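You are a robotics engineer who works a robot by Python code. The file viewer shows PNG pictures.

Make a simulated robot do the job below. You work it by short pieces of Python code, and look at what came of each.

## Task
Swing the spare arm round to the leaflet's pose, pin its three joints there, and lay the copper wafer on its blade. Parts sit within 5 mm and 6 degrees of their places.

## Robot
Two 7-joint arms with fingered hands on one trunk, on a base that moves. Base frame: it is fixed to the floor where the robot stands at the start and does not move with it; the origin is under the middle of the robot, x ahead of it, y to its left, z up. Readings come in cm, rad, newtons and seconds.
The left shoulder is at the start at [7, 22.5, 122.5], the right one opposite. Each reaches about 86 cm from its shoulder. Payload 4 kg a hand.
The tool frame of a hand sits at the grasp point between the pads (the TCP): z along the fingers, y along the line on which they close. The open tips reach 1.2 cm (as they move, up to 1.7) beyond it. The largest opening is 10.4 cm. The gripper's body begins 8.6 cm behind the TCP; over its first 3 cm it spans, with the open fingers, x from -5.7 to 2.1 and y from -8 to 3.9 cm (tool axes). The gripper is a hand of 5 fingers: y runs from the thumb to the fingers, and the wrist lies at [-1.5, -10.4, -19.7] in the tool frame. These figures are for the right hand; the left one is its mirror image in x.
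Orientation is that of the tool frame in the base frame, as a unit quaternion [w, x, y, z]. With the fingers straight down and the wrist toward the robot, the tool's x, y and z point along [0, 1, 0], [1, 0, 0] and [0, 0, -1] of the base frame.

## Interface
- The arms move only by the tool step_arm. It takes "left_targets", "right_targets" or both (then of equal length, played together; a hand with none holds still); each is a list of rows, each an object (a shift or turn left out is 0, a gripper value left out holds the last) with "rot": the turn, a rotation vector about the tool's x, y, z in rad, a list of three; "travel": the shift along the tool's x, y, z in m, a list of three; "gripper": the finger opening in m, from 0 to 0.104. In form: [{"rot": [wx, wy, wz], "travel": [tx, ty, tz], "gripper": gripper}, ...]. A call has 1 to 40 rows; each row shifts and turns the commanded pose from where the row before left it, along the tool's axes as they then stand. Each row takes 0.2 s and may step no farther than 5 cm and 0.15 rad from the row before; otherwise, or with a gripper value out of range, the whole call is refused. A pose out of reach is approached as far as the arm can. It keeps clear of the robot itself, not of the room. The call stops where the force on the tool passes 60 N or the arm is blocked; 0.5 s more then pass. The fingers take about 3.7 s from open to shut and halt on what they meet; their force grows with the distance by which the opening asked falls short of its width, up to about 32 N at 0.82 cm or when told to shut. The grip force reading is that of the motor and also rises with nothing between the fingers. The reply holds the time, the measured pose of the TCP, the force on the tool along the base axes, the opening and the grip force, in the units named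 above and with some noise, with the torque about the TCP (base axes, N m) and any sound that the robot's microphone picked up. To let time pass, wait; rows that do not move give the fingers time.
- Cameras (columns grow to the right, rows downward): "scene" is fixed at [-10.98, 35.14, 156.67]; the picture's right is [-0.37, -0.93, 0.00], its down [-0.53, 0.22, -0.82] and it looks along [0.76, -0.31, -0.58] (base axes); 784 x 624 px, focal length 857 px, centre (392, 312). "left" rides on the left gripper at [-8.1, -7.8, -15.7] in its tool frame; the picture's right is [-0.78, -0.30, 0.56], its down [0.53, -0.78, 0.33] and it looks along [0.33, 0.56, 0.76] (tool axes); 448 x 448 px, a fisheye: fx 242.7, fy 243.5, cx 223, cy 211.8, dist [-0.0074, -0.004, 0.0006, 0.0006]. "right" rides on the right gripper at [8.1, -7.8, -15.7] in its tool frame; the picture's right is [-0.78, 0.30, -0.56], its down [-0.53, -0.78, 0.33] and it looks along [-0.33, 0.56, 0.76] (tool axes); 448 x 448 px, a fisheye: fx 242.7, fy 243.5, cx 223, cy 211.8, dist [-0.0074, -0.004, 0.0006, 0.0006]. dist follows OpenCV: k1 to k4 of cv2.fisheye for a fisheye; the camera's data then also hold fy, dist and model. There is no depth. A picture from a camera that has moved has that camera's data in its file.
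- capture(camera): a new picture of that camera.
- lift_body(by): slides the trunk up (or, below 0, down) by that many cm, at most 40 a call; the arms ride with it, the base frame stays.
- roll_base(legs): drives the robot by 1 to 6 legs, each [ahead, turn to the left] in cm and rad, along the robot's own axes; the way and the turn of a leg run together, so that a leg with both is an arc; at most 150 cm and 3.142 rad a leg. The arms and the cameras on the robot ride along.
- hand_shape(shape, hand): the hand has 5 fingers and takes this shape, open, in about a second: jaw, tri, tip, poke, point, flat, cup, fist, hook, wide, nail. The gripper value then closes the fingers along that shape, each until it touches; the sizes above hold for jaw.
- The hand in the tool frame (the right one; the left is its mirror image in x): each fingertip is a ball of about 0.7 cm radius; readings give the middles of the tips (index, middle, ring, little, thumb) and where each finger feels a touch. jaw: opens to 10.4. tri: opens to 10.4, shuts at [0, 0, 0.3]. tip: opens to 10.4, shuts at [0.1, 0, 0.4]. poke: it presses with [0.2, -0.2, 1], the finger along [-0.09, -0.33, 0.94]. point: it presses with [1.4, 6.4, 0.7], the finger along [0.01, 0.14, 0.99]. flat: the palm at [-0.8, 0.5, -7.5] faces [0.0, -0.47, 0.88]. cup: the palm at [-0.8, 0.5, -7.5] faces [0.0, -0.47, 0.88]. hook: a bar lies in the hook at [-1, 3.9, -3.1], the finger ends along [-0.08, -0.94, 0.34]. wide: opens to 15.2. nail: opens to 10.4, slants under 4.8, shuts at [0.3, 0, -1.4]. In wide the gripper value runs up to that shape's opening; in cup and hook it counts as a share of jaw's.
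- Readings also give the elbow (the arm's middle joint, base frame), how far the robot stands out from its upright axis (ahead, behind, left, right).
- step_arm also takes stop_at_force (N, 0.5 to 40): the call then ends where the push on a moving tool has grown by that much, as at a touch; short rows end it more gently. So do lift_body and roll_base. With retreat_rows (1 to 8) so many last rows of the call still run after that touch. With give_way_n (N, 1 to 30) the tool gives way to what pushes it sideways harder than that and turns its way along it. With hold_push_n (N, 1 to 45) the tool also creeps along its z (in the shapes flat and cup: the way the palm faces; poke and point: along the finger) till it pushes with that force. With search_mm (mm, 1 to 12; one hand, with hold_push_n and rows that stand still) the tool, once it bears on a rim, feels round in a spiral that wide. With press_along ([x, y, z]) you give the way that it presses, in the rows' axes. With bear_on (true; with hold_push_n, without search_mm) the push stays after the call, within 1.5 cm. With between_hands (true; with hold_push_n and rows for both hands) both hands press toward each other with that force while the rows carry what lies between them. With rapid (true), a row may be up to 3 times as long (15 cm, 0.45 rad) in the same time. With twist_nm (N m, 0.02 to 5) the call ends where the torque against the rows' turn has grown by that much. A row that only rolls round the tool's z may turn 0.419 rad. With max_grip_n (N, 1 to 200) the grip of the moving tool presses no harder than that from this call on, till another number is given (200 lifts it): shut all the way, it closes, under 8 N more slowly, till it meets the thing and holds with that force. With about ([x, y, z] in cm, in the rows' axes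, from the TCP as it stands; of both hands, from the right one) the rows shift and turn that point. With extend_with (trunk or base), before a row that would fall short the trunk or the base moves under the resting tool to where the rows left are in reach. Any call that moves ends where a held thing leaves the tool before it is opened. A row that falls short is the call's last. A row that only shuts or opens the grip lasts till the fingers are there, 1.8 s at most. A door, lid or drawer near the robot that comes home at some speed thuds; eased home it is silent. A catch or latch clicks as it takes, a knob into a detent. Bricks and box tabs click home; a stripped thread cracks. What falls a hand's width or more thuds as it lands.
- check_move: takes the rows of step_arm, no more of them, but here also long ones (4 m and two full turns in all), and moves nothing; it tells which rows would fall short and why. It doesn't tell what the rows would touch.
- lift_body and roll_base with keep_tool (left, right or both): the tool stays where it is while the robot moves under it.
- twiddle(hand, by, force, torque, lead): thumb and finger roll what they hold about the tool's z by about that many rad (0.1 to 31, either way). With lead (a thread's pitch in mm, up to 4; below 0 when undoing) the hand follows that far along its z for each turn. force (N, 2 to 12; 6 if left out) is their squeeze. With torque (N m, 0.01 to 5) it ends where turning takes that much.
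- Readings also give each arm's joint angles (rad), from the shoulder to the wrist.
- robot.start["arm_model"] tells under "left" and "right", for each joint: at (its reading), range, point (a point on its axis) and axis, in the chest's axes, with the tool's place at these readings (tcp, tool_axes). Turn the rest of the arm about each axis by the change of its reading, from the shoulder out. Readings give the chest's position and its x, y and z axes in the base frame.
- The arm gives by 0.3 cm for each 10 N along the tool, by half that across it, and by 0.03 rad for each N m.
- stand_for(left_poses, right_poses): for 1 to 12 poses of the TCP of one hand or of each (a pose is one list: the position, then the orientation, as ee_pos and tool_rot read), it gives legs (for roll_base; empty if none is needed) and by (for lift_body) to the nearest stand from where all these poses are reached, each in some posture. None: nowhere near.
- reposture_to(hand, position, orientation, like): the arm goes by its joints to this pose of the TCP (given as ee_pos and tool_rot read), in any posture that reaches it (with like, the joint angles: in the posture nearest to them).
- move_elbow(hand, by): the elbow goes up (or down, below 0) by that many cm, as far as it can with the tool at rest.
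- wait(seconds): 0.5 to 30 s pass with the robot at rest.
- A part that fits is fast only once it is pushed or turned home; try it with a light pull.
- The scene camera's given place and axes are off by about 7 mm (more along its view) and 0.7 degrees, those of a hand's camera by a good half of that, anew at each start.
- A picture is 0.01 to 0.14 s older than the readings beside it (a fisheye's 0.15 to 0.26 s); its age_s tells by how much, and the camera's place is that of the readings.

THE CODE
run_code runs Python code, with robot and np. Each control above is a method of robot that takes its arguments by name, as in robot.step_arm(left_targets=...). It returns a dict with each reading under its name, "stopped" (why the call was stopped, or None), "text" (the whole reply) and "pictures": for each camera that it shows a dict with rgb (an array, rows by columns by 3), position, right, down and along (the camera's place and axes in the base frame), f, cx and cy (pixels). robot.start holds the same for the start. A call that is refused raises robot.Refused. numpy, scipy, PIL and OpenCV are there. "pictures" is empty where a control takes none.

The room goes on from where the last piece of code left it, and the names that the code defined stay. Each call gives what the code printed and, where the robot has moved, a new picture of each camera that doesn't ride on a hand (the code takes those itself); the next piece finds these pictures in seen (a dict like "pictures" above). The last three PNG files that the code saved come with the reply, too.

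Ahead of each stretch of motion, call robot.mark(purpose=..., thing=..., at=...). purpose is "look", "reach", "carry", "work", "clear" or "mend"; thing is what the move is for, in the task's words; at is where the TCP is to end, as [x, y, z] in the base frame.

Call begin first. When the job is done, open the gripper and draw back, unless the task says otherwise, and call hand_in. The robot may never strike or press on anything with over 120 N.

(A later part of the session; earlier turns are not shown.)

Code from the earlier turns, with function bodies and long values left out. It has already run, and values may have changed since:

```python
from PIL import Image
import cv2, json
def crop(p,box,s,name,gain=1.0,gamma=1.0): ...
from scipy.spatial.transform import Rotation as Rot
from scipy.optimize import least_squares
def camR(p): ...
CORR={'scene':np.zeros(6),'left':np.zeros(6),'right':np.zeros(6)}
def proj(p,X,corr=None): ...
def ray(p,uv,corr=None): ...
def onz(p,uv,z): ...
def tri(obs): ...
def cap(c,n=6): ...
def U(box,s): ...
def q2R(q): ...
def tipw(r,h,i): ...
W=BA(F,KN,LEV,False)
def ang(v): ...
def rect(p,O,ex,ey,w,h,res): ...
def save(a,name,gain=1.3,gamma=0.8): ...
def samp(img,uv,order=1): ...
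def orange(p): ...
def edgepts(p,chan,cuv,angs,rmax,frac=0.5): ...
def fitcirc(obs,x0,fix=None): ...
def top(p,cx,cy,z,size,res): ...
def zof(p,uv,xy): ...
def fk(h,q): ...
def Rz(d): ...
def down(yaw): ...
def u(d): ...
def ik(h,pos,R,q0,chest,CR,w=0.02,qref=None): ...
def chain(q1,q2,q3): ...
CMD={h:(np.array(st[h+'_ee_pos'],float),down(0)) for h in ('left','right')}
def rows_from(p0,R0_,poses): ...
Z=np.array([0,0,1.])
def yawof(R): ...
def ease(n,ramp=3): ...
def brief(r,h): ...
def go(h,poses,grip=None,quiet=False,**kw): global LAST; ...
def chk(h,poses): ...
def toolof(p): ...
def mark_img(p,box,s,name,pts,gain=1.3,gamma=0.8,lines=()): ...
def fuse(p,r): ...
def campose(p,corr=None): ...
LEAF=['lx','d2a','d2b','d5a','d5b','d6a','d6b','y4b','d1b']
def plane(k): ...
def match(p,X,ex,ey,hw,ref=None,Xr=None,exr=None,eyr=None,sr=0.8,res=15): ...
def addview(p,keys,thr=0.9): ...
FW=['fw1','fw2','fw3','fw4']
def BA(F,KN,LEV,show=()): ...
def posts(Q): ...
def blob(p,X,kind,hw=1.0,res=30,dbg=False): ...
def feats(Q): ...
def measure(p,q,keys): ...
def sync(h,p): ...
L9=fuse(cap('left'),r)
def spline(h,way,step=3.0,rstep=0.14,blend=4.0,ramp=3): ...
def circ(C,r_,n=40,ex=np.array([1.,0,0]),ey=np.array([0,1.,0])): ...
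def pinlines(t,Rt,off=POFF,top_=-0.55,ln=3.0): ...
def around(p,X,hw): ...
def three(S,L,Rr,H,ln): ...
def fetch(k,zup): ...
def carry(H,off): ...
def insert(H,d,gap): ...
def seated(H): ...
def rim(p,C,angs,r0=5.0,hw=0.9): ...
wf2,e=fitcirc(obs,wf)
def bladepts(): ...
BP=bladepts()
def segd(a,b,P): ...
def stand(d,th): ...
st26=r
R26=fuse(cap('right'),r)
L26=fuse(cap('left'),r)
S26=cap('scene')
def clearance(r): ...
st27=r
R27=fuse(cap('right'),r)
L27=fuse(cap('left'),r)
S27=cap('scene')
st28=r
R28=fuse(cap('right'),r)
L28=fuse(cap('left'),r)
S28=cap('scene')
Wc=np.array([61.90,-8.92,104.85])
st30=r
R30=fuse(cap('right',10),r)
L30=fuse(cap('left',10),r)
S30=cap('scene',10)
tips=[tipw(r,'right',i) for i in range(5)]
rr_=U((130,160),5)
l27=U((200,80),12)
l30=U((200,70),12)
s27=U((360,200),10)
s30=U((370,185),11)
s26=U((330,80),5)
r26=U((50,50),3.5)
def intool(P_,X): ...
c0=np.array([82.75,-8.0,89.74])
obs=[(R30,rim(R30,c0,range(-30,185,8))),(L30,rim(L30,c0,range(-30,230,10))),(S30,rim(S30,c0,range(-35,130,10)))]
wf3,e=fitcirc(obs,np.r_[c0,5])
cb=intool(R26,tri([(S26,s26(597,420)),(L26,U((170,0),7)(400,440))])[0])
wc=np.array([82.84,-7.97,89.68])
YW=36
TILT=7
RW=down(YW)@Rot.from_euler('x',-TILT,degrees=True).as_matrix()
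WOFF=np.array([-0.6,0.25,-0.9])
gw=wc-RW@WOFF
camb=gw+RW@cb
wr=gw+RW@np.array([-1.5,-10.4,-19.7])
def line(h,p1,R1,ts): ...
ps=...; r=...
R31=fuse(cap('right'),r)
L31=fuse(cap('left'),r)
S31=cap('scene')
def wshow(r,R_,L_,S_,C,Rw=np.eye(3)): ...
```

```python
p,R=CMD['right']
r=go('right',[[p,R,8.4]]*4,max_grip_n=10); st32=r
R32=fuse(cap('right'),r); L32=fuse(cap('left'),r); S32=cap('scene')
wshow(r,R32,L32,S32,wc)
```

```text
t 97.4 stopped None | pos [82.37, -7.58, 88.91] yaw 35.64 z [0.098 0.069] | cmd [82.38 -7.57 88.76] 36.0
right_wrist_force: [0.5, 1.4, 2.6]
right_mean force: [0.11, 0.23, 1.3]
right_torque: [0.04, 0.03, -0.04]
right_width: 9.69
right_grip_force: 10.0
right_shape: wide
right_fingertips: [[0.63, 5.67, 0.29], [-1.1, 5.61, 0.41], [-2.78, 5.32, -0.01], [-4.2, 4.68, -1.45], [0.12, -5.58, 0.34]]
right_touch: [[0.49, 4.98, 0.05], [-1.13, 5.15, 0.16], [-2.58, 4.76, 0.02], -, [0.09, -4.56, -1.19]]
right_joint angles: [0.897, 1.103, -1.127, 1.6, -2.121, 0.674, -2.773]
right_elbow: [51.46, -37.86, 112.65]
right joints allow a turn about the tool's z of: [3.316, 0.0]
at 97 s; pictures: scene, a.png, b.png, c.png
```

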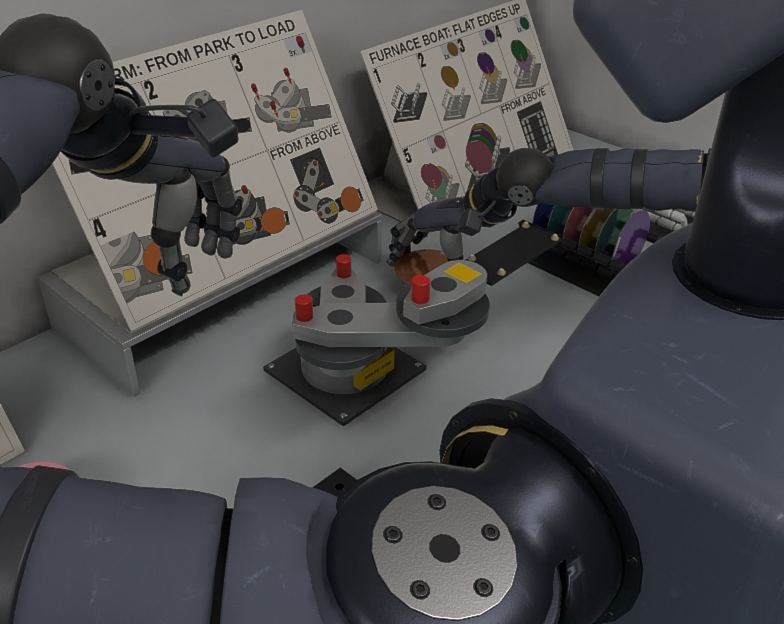

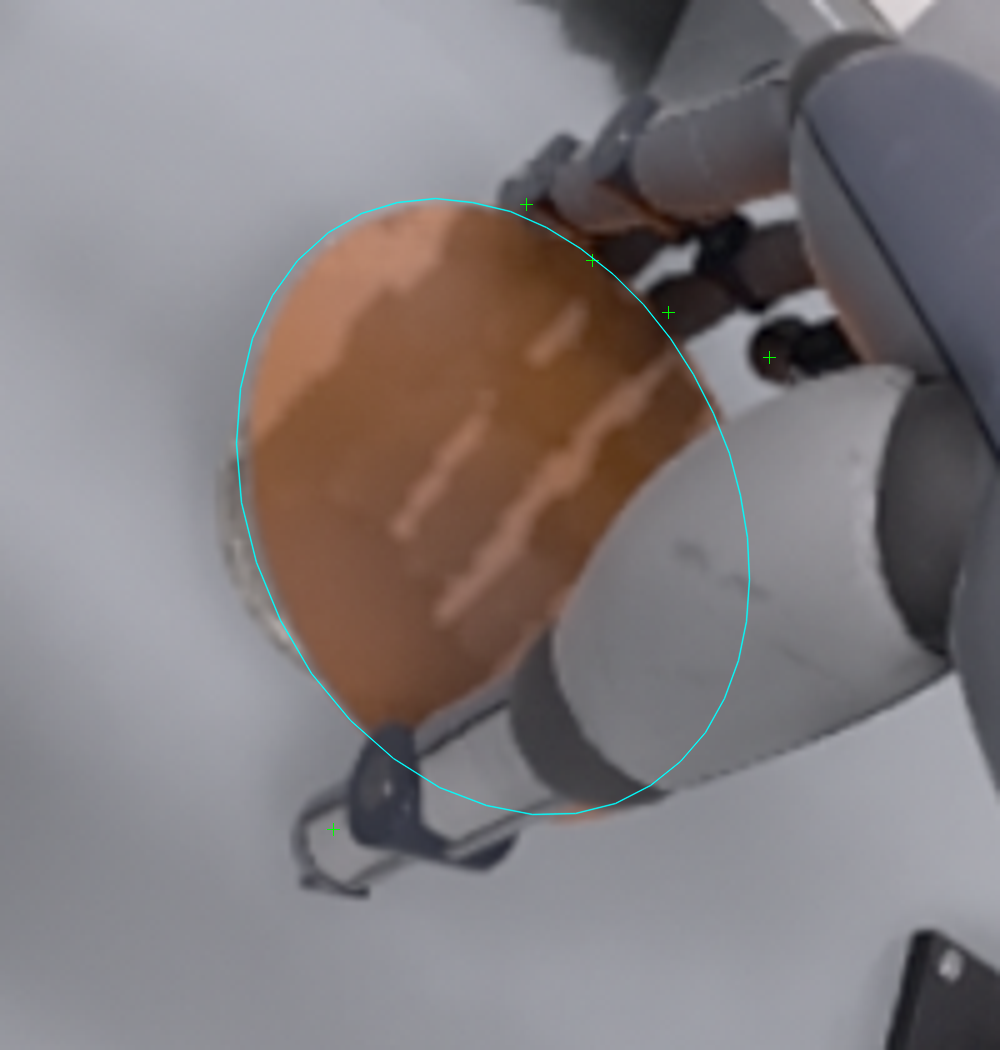

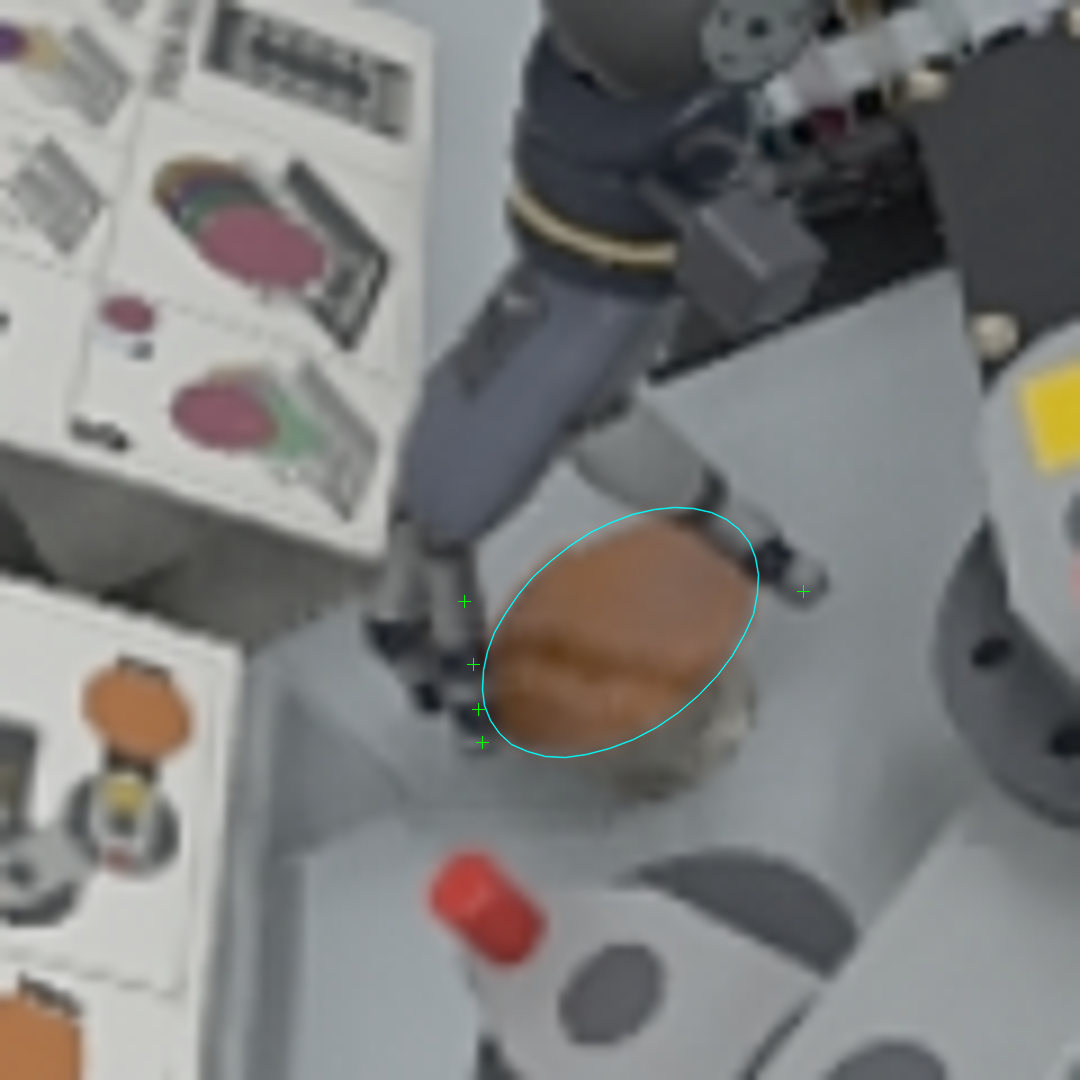

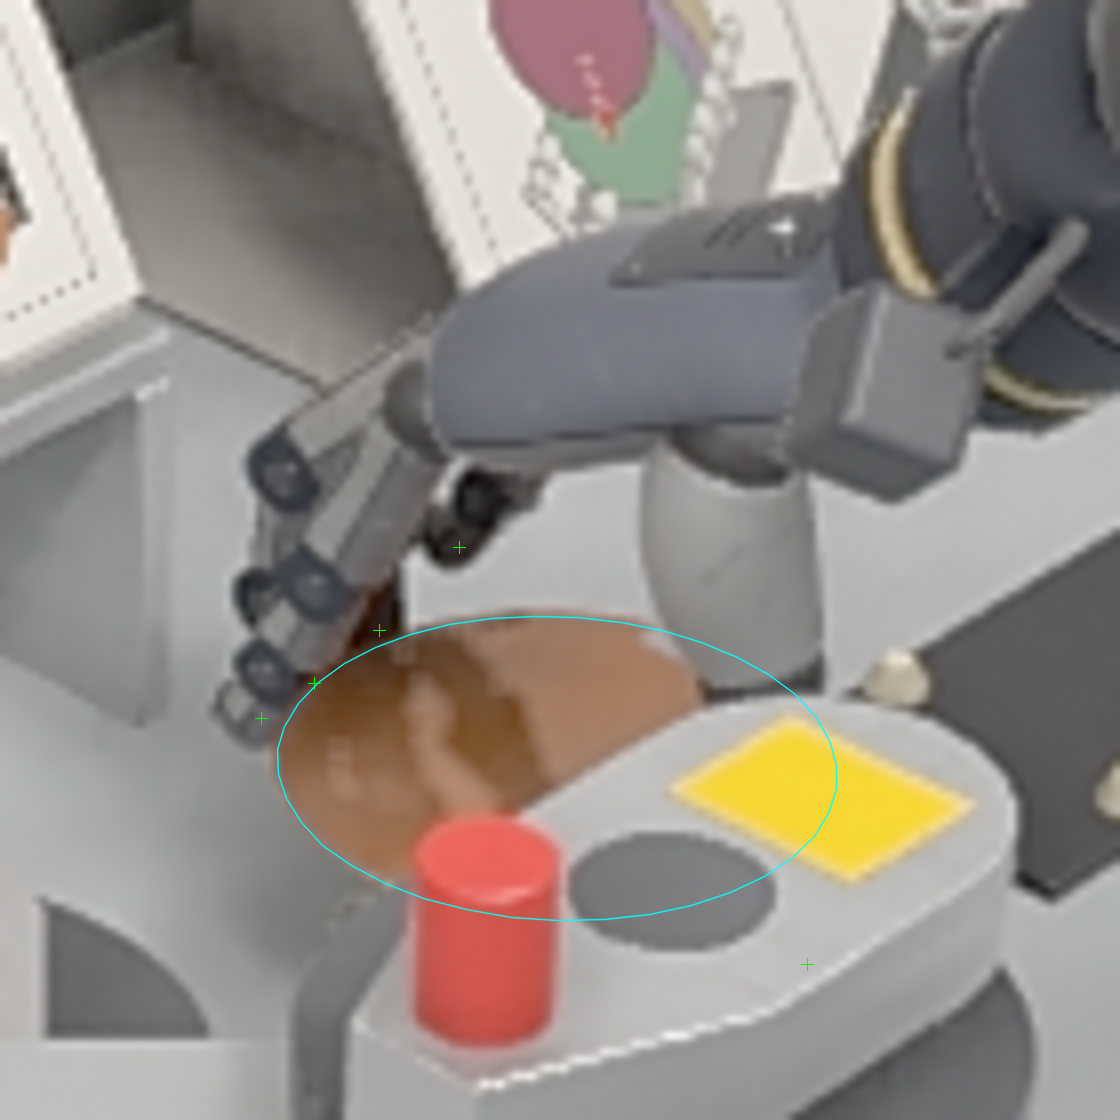

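```python
p,R=CMD['right']; keep=(p.copy(),R.copy())
r=go('right',[[p-z*Z,R,None] for z in (.1,.2,.3,.4,.5,.5,.5,.5)],stop_at_force=3); st33=r
R33=fuse(cap('right'),r); L33=fuse(cap('left'),r); S33=cap('scene'); print(R33['tcp'].round(2),R32['tcp'].round(2))
wshow(r,R33,L33,S33,wc)
```

```text
t 98.7 stopped stopped in row 4 (right hand): the force on the tool changed by as much as was asked; the commanded pose now lies on the row's line, as far along as the tool got | pos [82.37, -7.56, 88.94] yaw 35.65 z [0.097 0.067] | cmd [82.37 -7.56 88.94] 35.65
right_wrist_force: [0.0, 0.0, 2.5]
right_torque: [-0.02, 0.04, 0.04]
right_width: 9.72
right_grip_force: 9.9
right_shape: wide
right_fingertips: [[0.63, 5.67, 0.29], [-1.1, 5.61, 0.41], [-2.76, 5.39, 0.08], [-4.2, 4.68, -1.45], [0.02, -5.56, 0.27]]
right_touch: [[0.51, 5.08, 0.0], [-1.05, 5.16, 0.05], [-2.61, 4.82, 0.01], -, [-0.03, -4.59, -1.17]]
right_joint angles: [0.897, 1.103, -1.127, 1.6, -2.122, 0.675, -2.773]
right_elbow: [51.46, -37.86, 112.65]
right joints allow a turn about the tool's z of: [3.316, 0.0]
stopped in row 4 (right hand): the force on the tool changed by as much as was asked; the commanded pose now lies on the row's line, as far along as the tool got
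[82.46 -7.52 88.94] [82.46 -7.54 88.92]
at 99 s; pictures: scene, a.png, b.png, c.png
```

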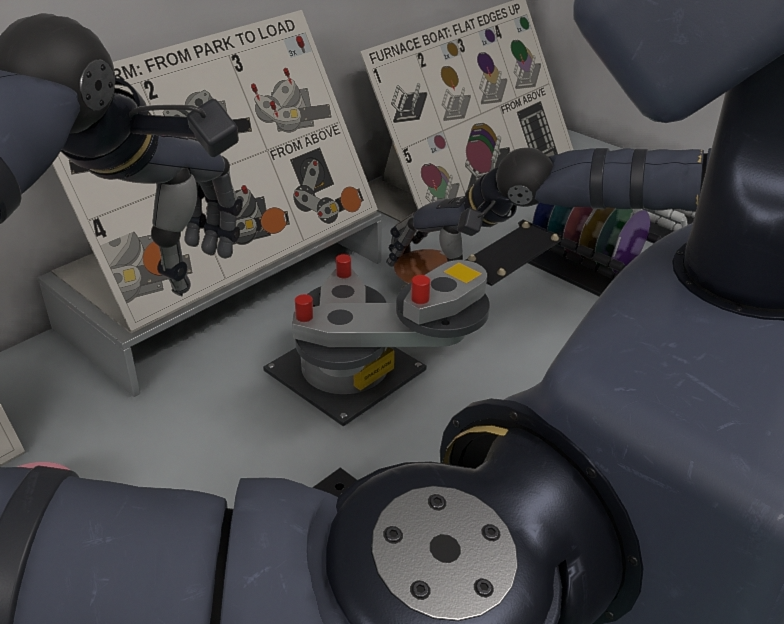

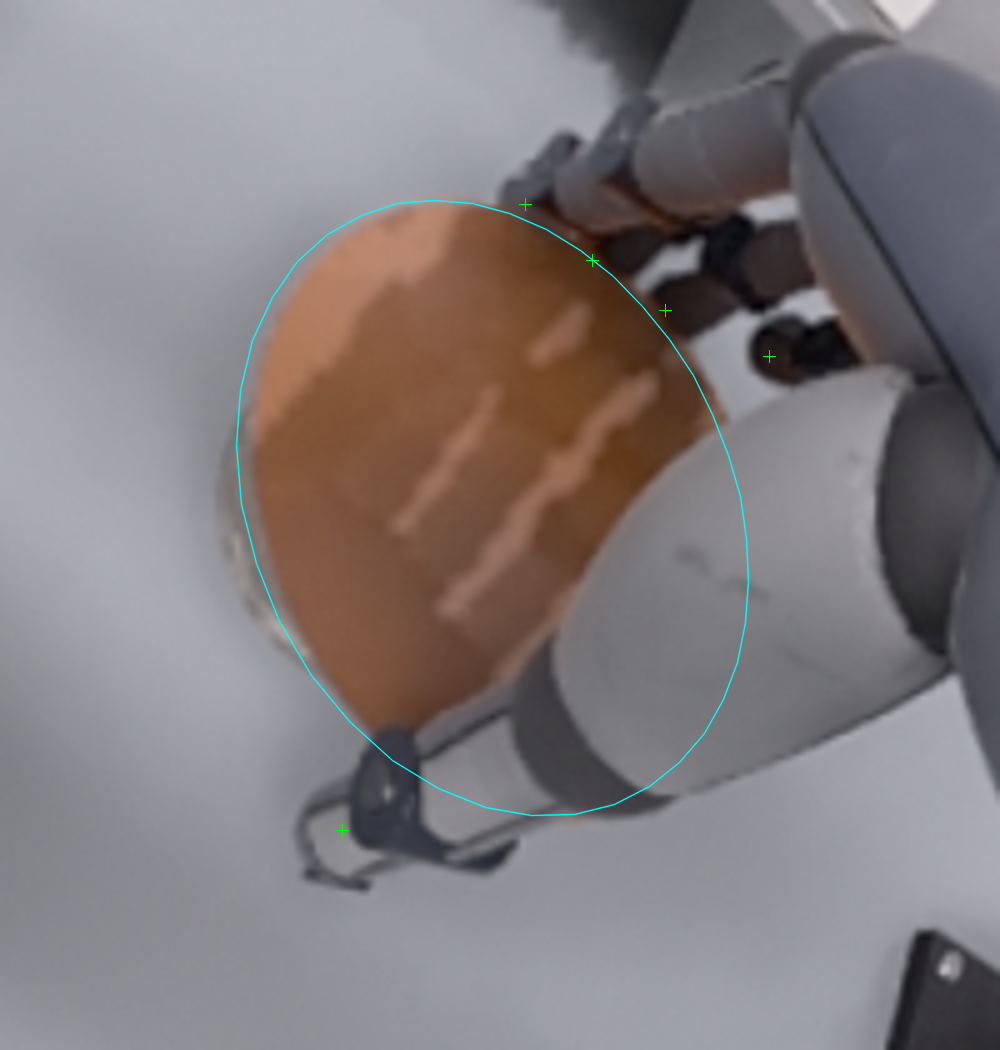

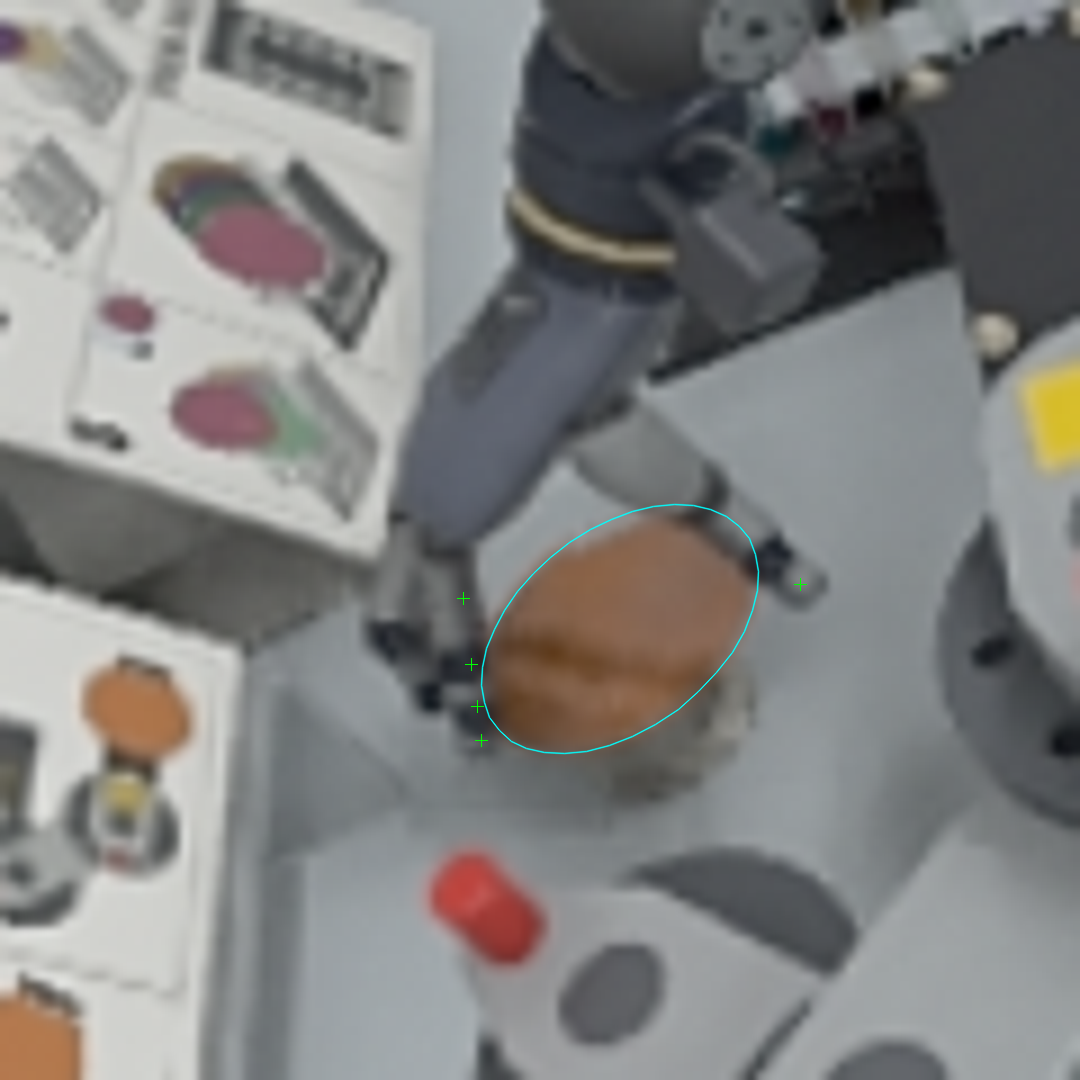

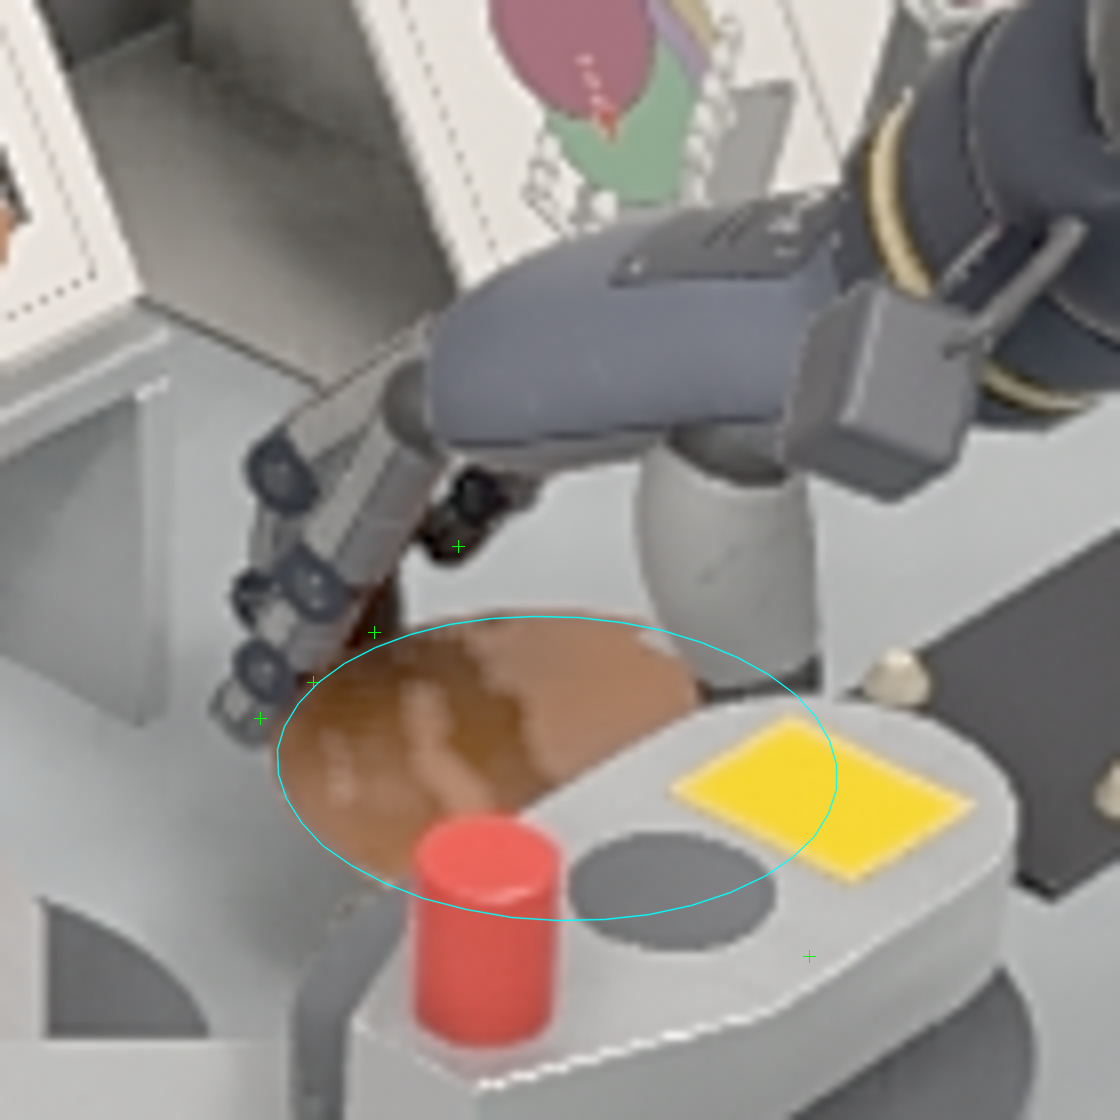

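```python
CMD['right']=(np.r_[keep[0][:2],88.8],keep[1]); p,R=CMD['right']
robot.mark(purpose='carry',thing='copper wafer',at=(Wc-RW@WOFF).tolist())
r=go('right',[[p+z*Z+max(z-.4,0)*np.array([.2,.8,0]),R,None] for z in (.15,.35,.6,.85,1.1,1.1,1.1)]); st34=r
R34=fuse(cap('right'),r)
if not r['stopped']:
    r=robot.wait(seconds=1.0); brief(r,'right')
R35=fuse(cap('right'),r); L35=fuse(cap('left'),r); S35=cap('scene'); st35=r
wshow(r,R35,L35,S35,R35['tcp']+R35['Rt']@intool(R33,wc))
```

```text
t 100.6 stopped None | pos [82.77, -7.01, 90.17] yaw 35.65 z [0.097 0.067] | cmd [82.52 -7.01 89.9 ] 36.0
right_wrist_force: [-0.5, 0.4, 2.1]
right_mean force: [-0.88, 0.06, 1.53]
right_torque: [-0.05, 0.02, -0.01]
right_width: 9.39
right_grip_force: 5.3
right_shape: wide
right_fingertips: [[0.65, 5.17, 0.54], [-1.04, 5.06, 0.41], [-2.65, 5.17, -0.01], [-4.29, 4.78, -1.37], [-0.01, -4.85, 0.42]]
right_touch: [[0.29, 4.09, -1.39], -, -, [-4.14, 4.5, -0.95], [-0.11, -4.35, 0.95]]
right_joint angles: [0.922, 1.096, -1.121, 1.606, -2.114, 0.709, -2.775]
right_elbow: [51.8, -37.61, 112.72]
right joints allow a turn about the tool's z of: [3.316, 0.0]
t 101.6 stopped None | pos [82.82, -6.96, 90.08] yaw 35.65 z [0.097 0.067] | cmd [82.52 -7.01 89.9 ] 36.0
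right_wrist_force: [-0.8, 0.2, 0.2]
right_mean force: [-0.26, -0.11, 0.96]
right_torque: [-0.02, 0.03, -0.02]
right_width: 9.09
right_grip_force: 6.3
right_shape: wide
right_fingertips: [[0.62, 4.79, 0.46], [-1.04, 5.06, 0.41], [-2.68, 5.02, 0.0], [-4.29, 5.17, -1.63], [0.11, -4.47, 0.48]]
right_joint angles: [0.92, 1.096, -1.122, 1.606, -2.114, 0.707, -2.775]
right_elbow: [51.8, -37.61, 112.72]
at 103 s; pictures: scene, a.png, b.png, c.png
```

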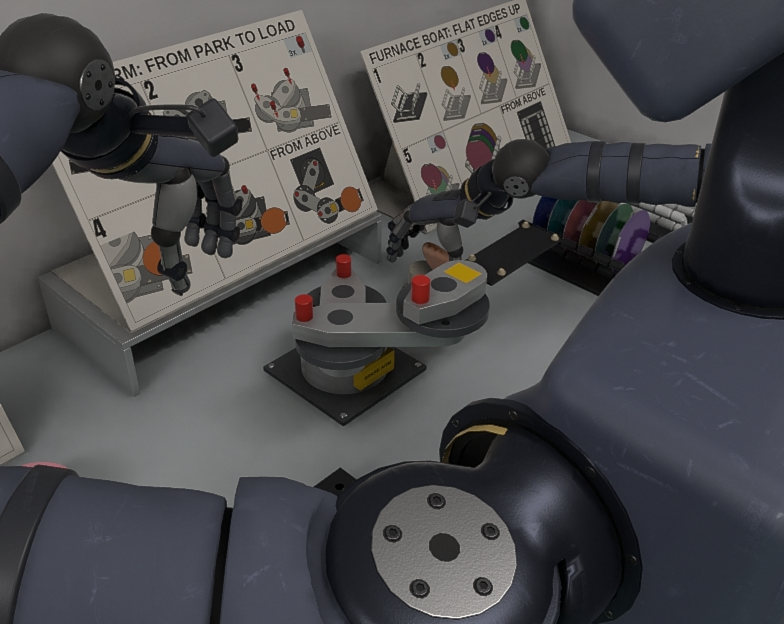

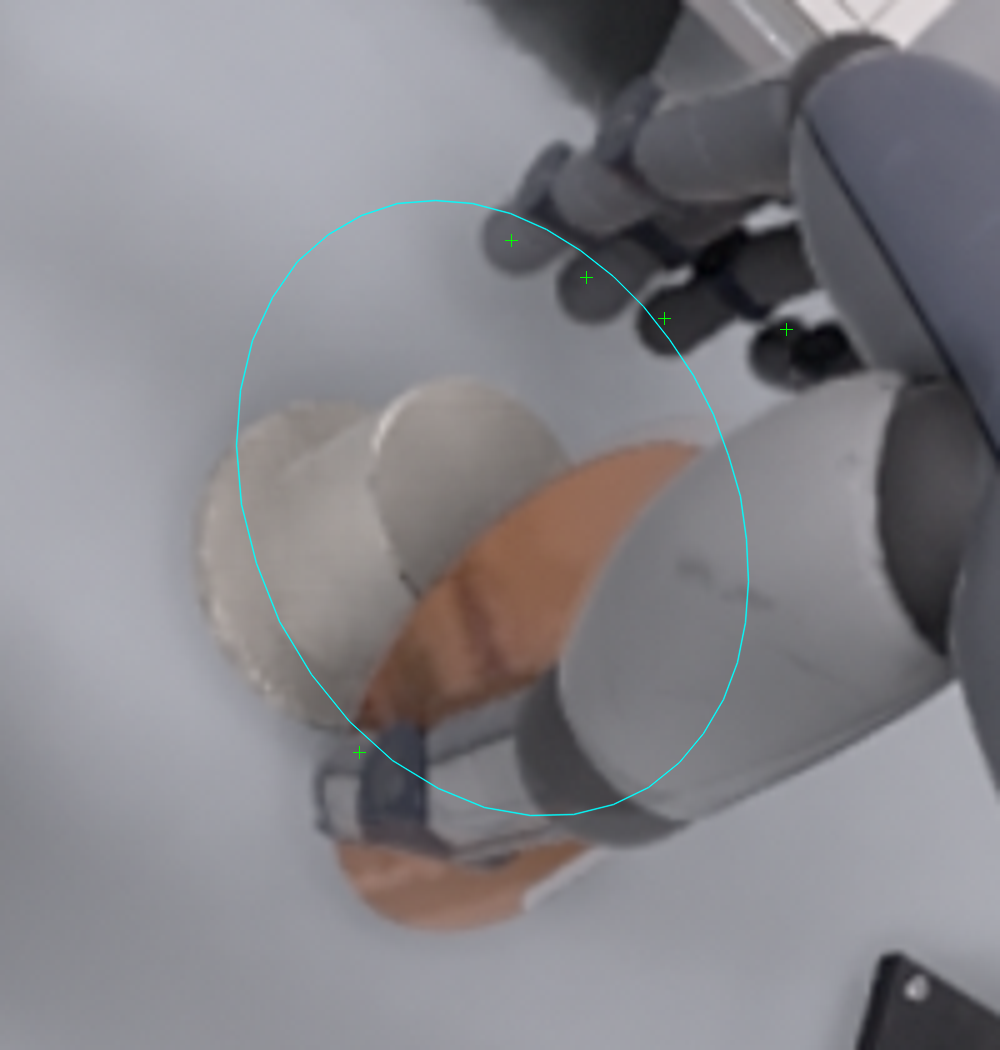

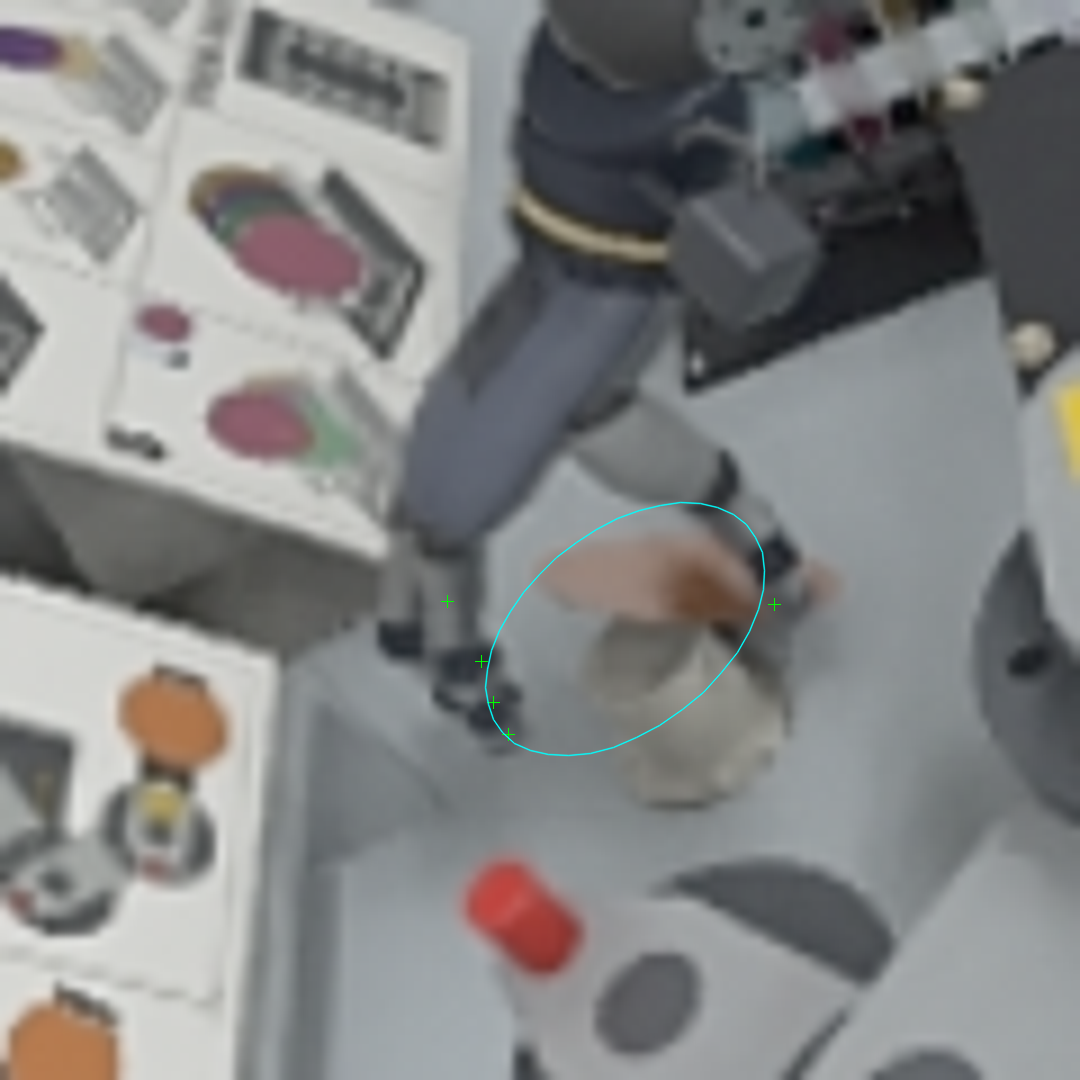

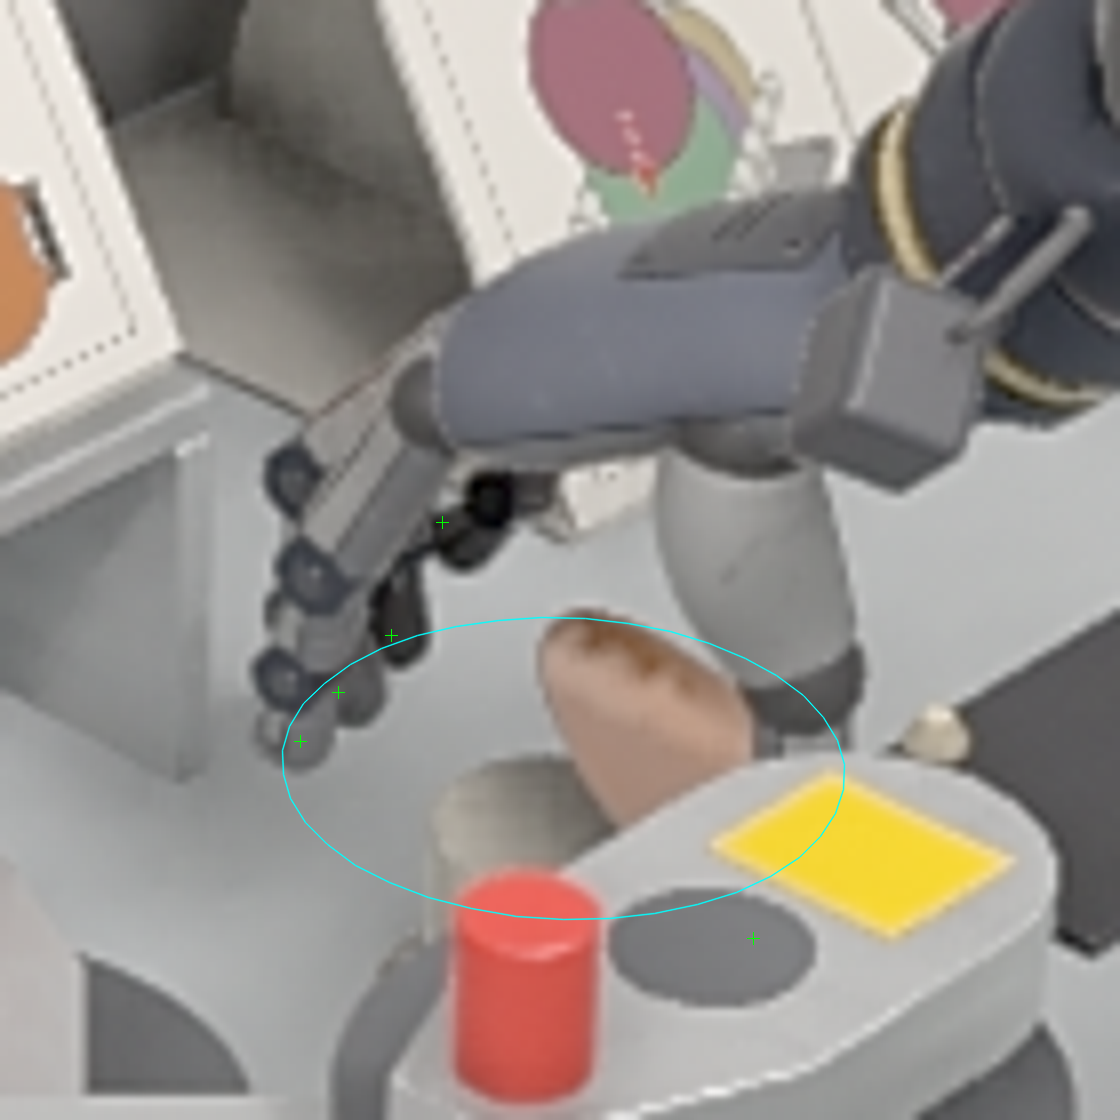

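```python
robot.mark(purpose='mend',thing='copper wafer',at=r['right_ee_pos'])
r=robot.wait(seconds=0.6); brief(r,'right'); st36=r
R36=fuse(cap('right',12),r); L36=fuse(cap('left',12),r); S36=cap('scene',12)
im=np.hstack([np.array(crop(p,(140,170,320,370),4.3,'a.png',1.5,.7)) for p in (R34,R36)]); Image.fromarray(im).save('a.png')
crop(L36,(205,85,290,160),13,'b.png',1.3,.7); crop(S36,(380,215,480,295),11,'c.png',1.5,.6)
```

```text
t 103.4 stopped None | pos [82.82, -6.96, 90.1] yaw 35.65 z [0.097 0.067] | cmd [82.52 -7.01 89.9 ] 36.0
right_wrist_force: [0.1, 0.2, 0.2]
right_mean force: [0.13, 0.16, -0.12]
right_torque: [0.0, 0.02, -0.02]
right_width: 8.54
right_grip_force: 0.1
right_shape: wide
right_fingertips: [[0.54, 4.87, 0.34], [-1.09, 4.94, 0.37], [-2.68, 5.02, 0.0], [-4.21, 4.68, -1.41], [0.04, -4.98, 0.32]]
right_joint angles: [0.92, 1.096, -1.122, 1.606, -2.114, 0.707, -2.775]
right_elbow: [51.8, -37.61, 112.72]
at 103 s; pictures: scene, a.png, b.png, c.png
```

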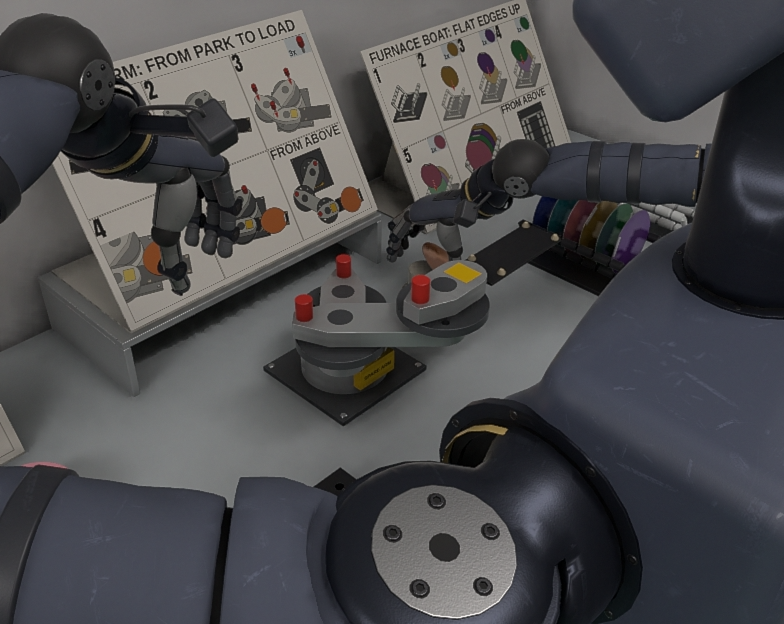

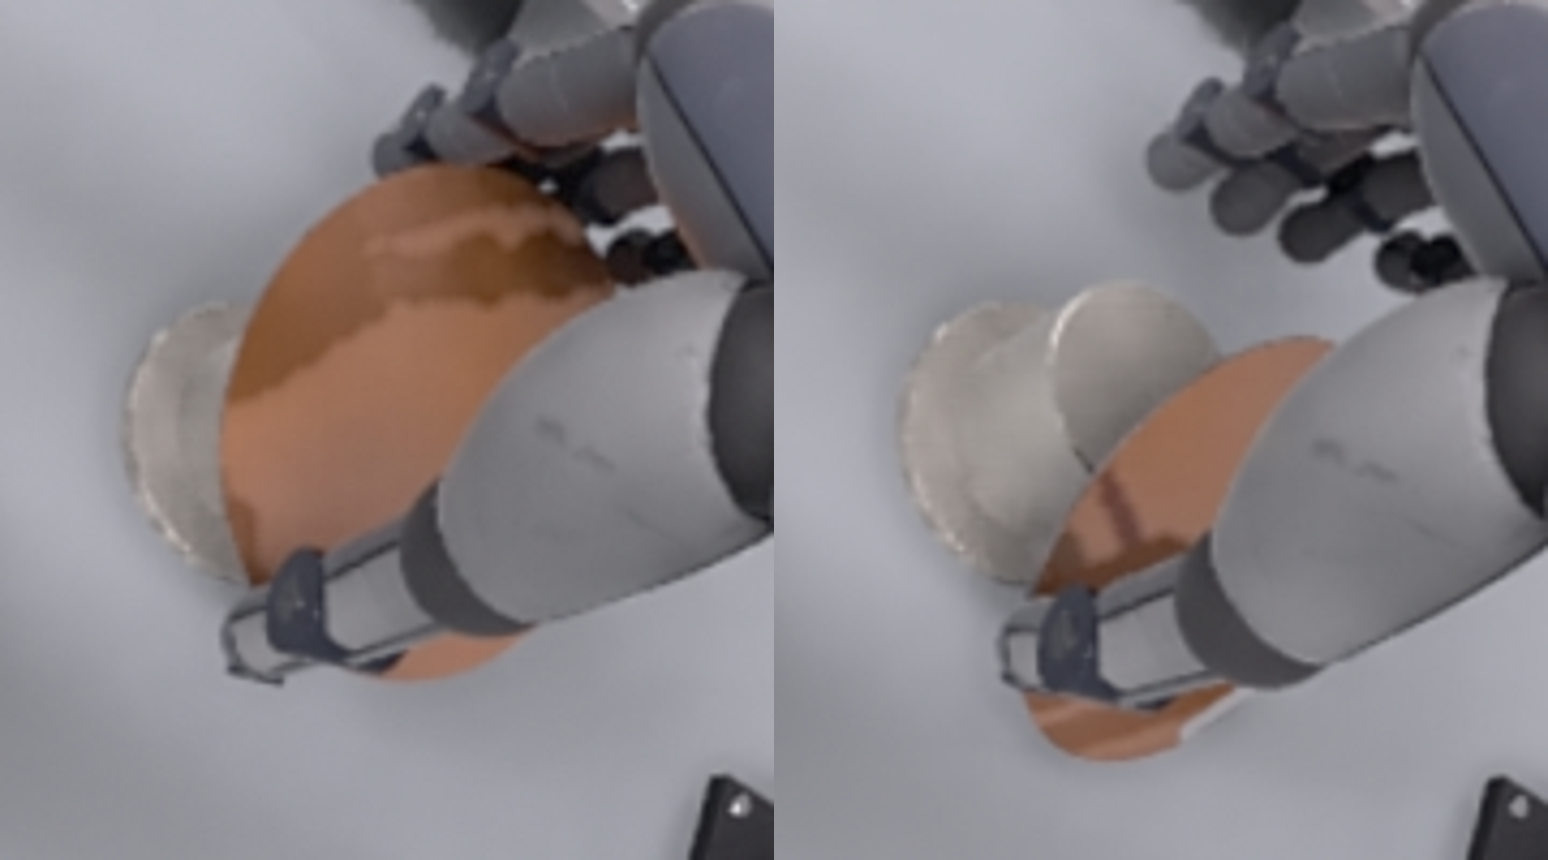

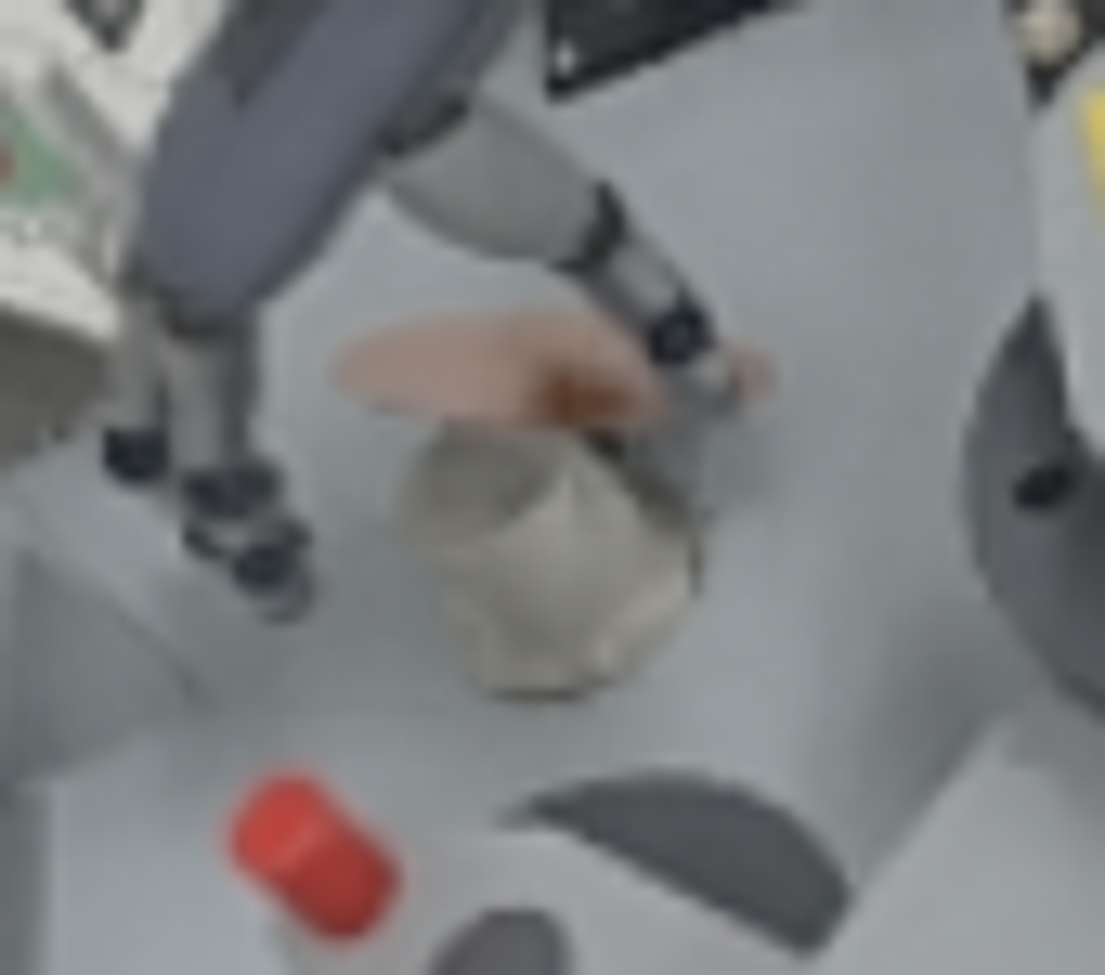

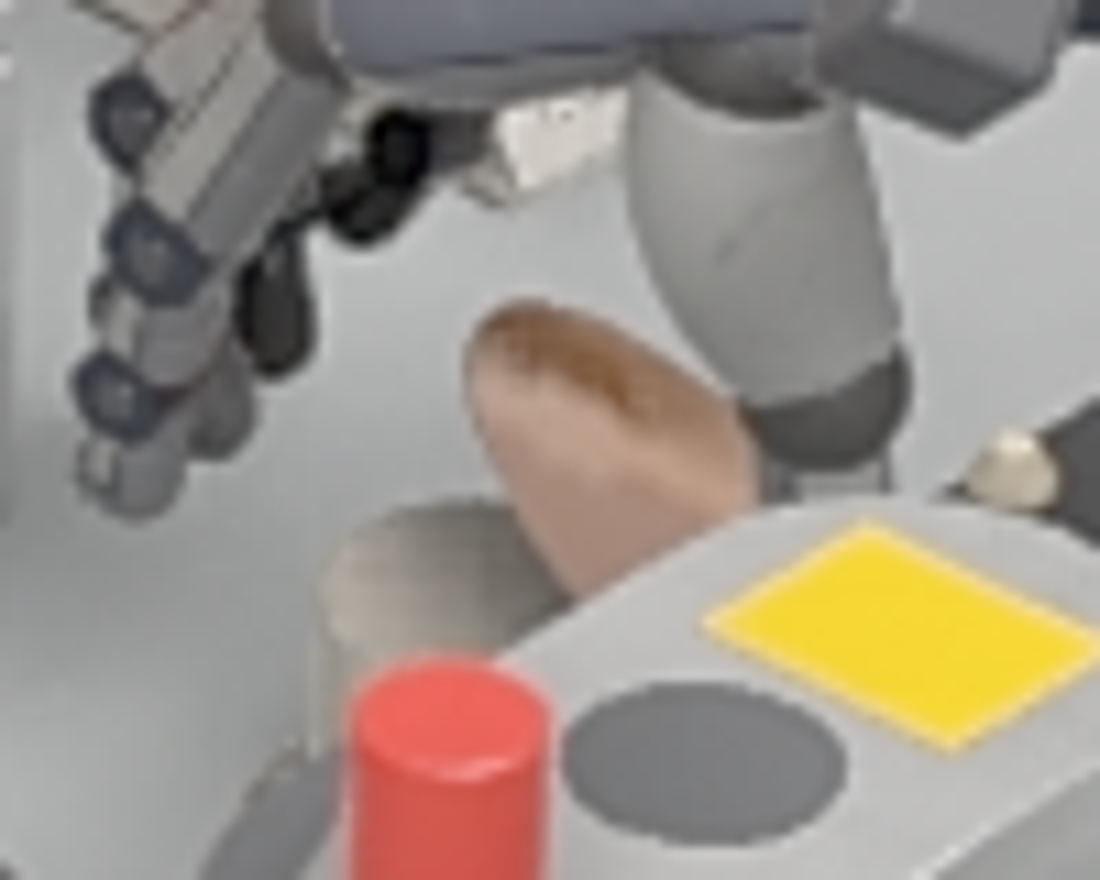

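```python
# pose-refine hand pictures on fixed features
def refine(p,keys,extra=(),thr=0.88):
    ob=[]
    for k in keys:
        uv,sc_,_=match(p,W[k],*plane(k))
        if uv is not None and sc_>thr: ob.append((k,W[k],uv))
    ob+=list(extra)
    if not ob: print('no features'); return
    X=np.array([o[1] for o in ob]); uv=np.array([o[2] for o in ob])
    s=least_squares(lambda n:np.r_[n/np.array([.1,.1,.1,.002,.002,.002]),((proj(p,X,CORR[p['name']]+n)-uv)/.3).ravel()],np.zeros(6),loss='soft_l1',f_scale=2)
    p['n']=s.x; print(p['name'],[o[0] for o in ob],s.x.round(3),np.abs(s.fun[6:]).mean().round(2))
STAT=LEAF+FW+['o1','o2','s1','s2','s3','J1']
refine(R36,STAT); refine(L36,STAT)
def wframe(az,tl):
    dn=u(az)*np.cos(np.radians(tl))-Z*np.sin(np.radians(tl)); sd=u(az+90); return dn,sd,np.cross(dn,sd)
ra=lambda x,y:U((140,170),4.3)(x-774,y); lb_=U((205,85),13); sc2=U((380,215),11)
E=[(R36,[ra(*p) for p in [(1036,590),(1060,530),(1095,472),(1150,411),(1215,364),(1260,344),(1310,336),(1027,705),(1045,738),(1085,757),(1130,759),(1175,748)]]),
   (L36,[lb_(*p) for p in [(332,370),(360,335),(420,316),(500,310),(570,314),(370,403),(450,422),(540,430),(620,428),(776,373),(750,347)]]),
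   (S36,[sc2(*p) for p in [(572,598),(535,548),(500,485),(472,415),(465,360),(485,315),(530,299),(590,311),(660,348),(730,408)]])]
def wres(x,E):
    dn,sd,n=wframe(x[3],x[4]); P_=circ(x[:3],5,240,dn,sd); out=[]
    for p,pts in E:
        uv=proj(p,P_); poly=uv.astype(np.float32)
        out+=[cv2.pointPolygonTest(poly,(float(q[0]),float(q[1])),True) for q in pts]
    return np.array(out)
s=least_squares(wres,[81.5,-10,88.5,240,35],args=(E,),diff_step=1e-3,loss='soft_l1',f_scale=.4); xw=s.x; print(xw.round(2),np.abs(s.fun).mean())
dn,sd,nw=wframe(*xw[3:]); print('low',(xw[:3]+5*dn).round(2),'high',(xw[:3]-5*dn).round(2))
PED=np.array([83.11,-7.22,89.5]); print('pedestal edge to plane',((PED+2*u(xw[3])-xw[:3])@nw).round(2))
ln=[circ(xw[:3],5,60,dn,sd),circ(PED,2),circ(PED-3.6*Z,3.2)]
mark_img(R36,(140,170,320,370),5,'a.png',[],1.5,.7,ln); mark_img(L36,(205,85,290,160),12,'b.png',[],1.3,.7,ln); mark_img(S36,(380,215,480,295),10,'c.png',[],1.5,.6,ln)
def onplane(p,uv,C,n): o,d=ray(p,uv); return o+d*((C-o)@n)/(d@n)
for q in [(1180,735),(1182,745),(1240,690)]:
    X=onplane(R36,ra(*q),xw[:3],nw)-xw[:3]; print((X@dn).round(2),(X@sd).round(2),np.degrees(np.arctan2(X@sd,X@dn)).round(1))
```

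```text
right ['d6a', 'd6b', 'o1'] [-0.114 -0.025  0.083  0.001 -0.002  0.003] 0.41
left ['d2a', 'd2b', 'd6a', 'd6b', 'fw1', 'fw2', 'fw3', 'fw4', 'o1', 's2', 'J1'] [ 0.004  0.005 -0.077  0.001 -0.001 -0.001] 0.22
[ 83.59 -11.21  88.52 250.52  40.45] 0.19658145489627823
low [ 82.32 -14.79  85.27] high [84.86 -7.62 91.76]
pedestal edge to plane -0.29
4.61 -0.12 -1.4
5.0 0.05 0.6
3.9 1.52 21.3
at 103 s; pictures: a.png, b.png, c.png
```

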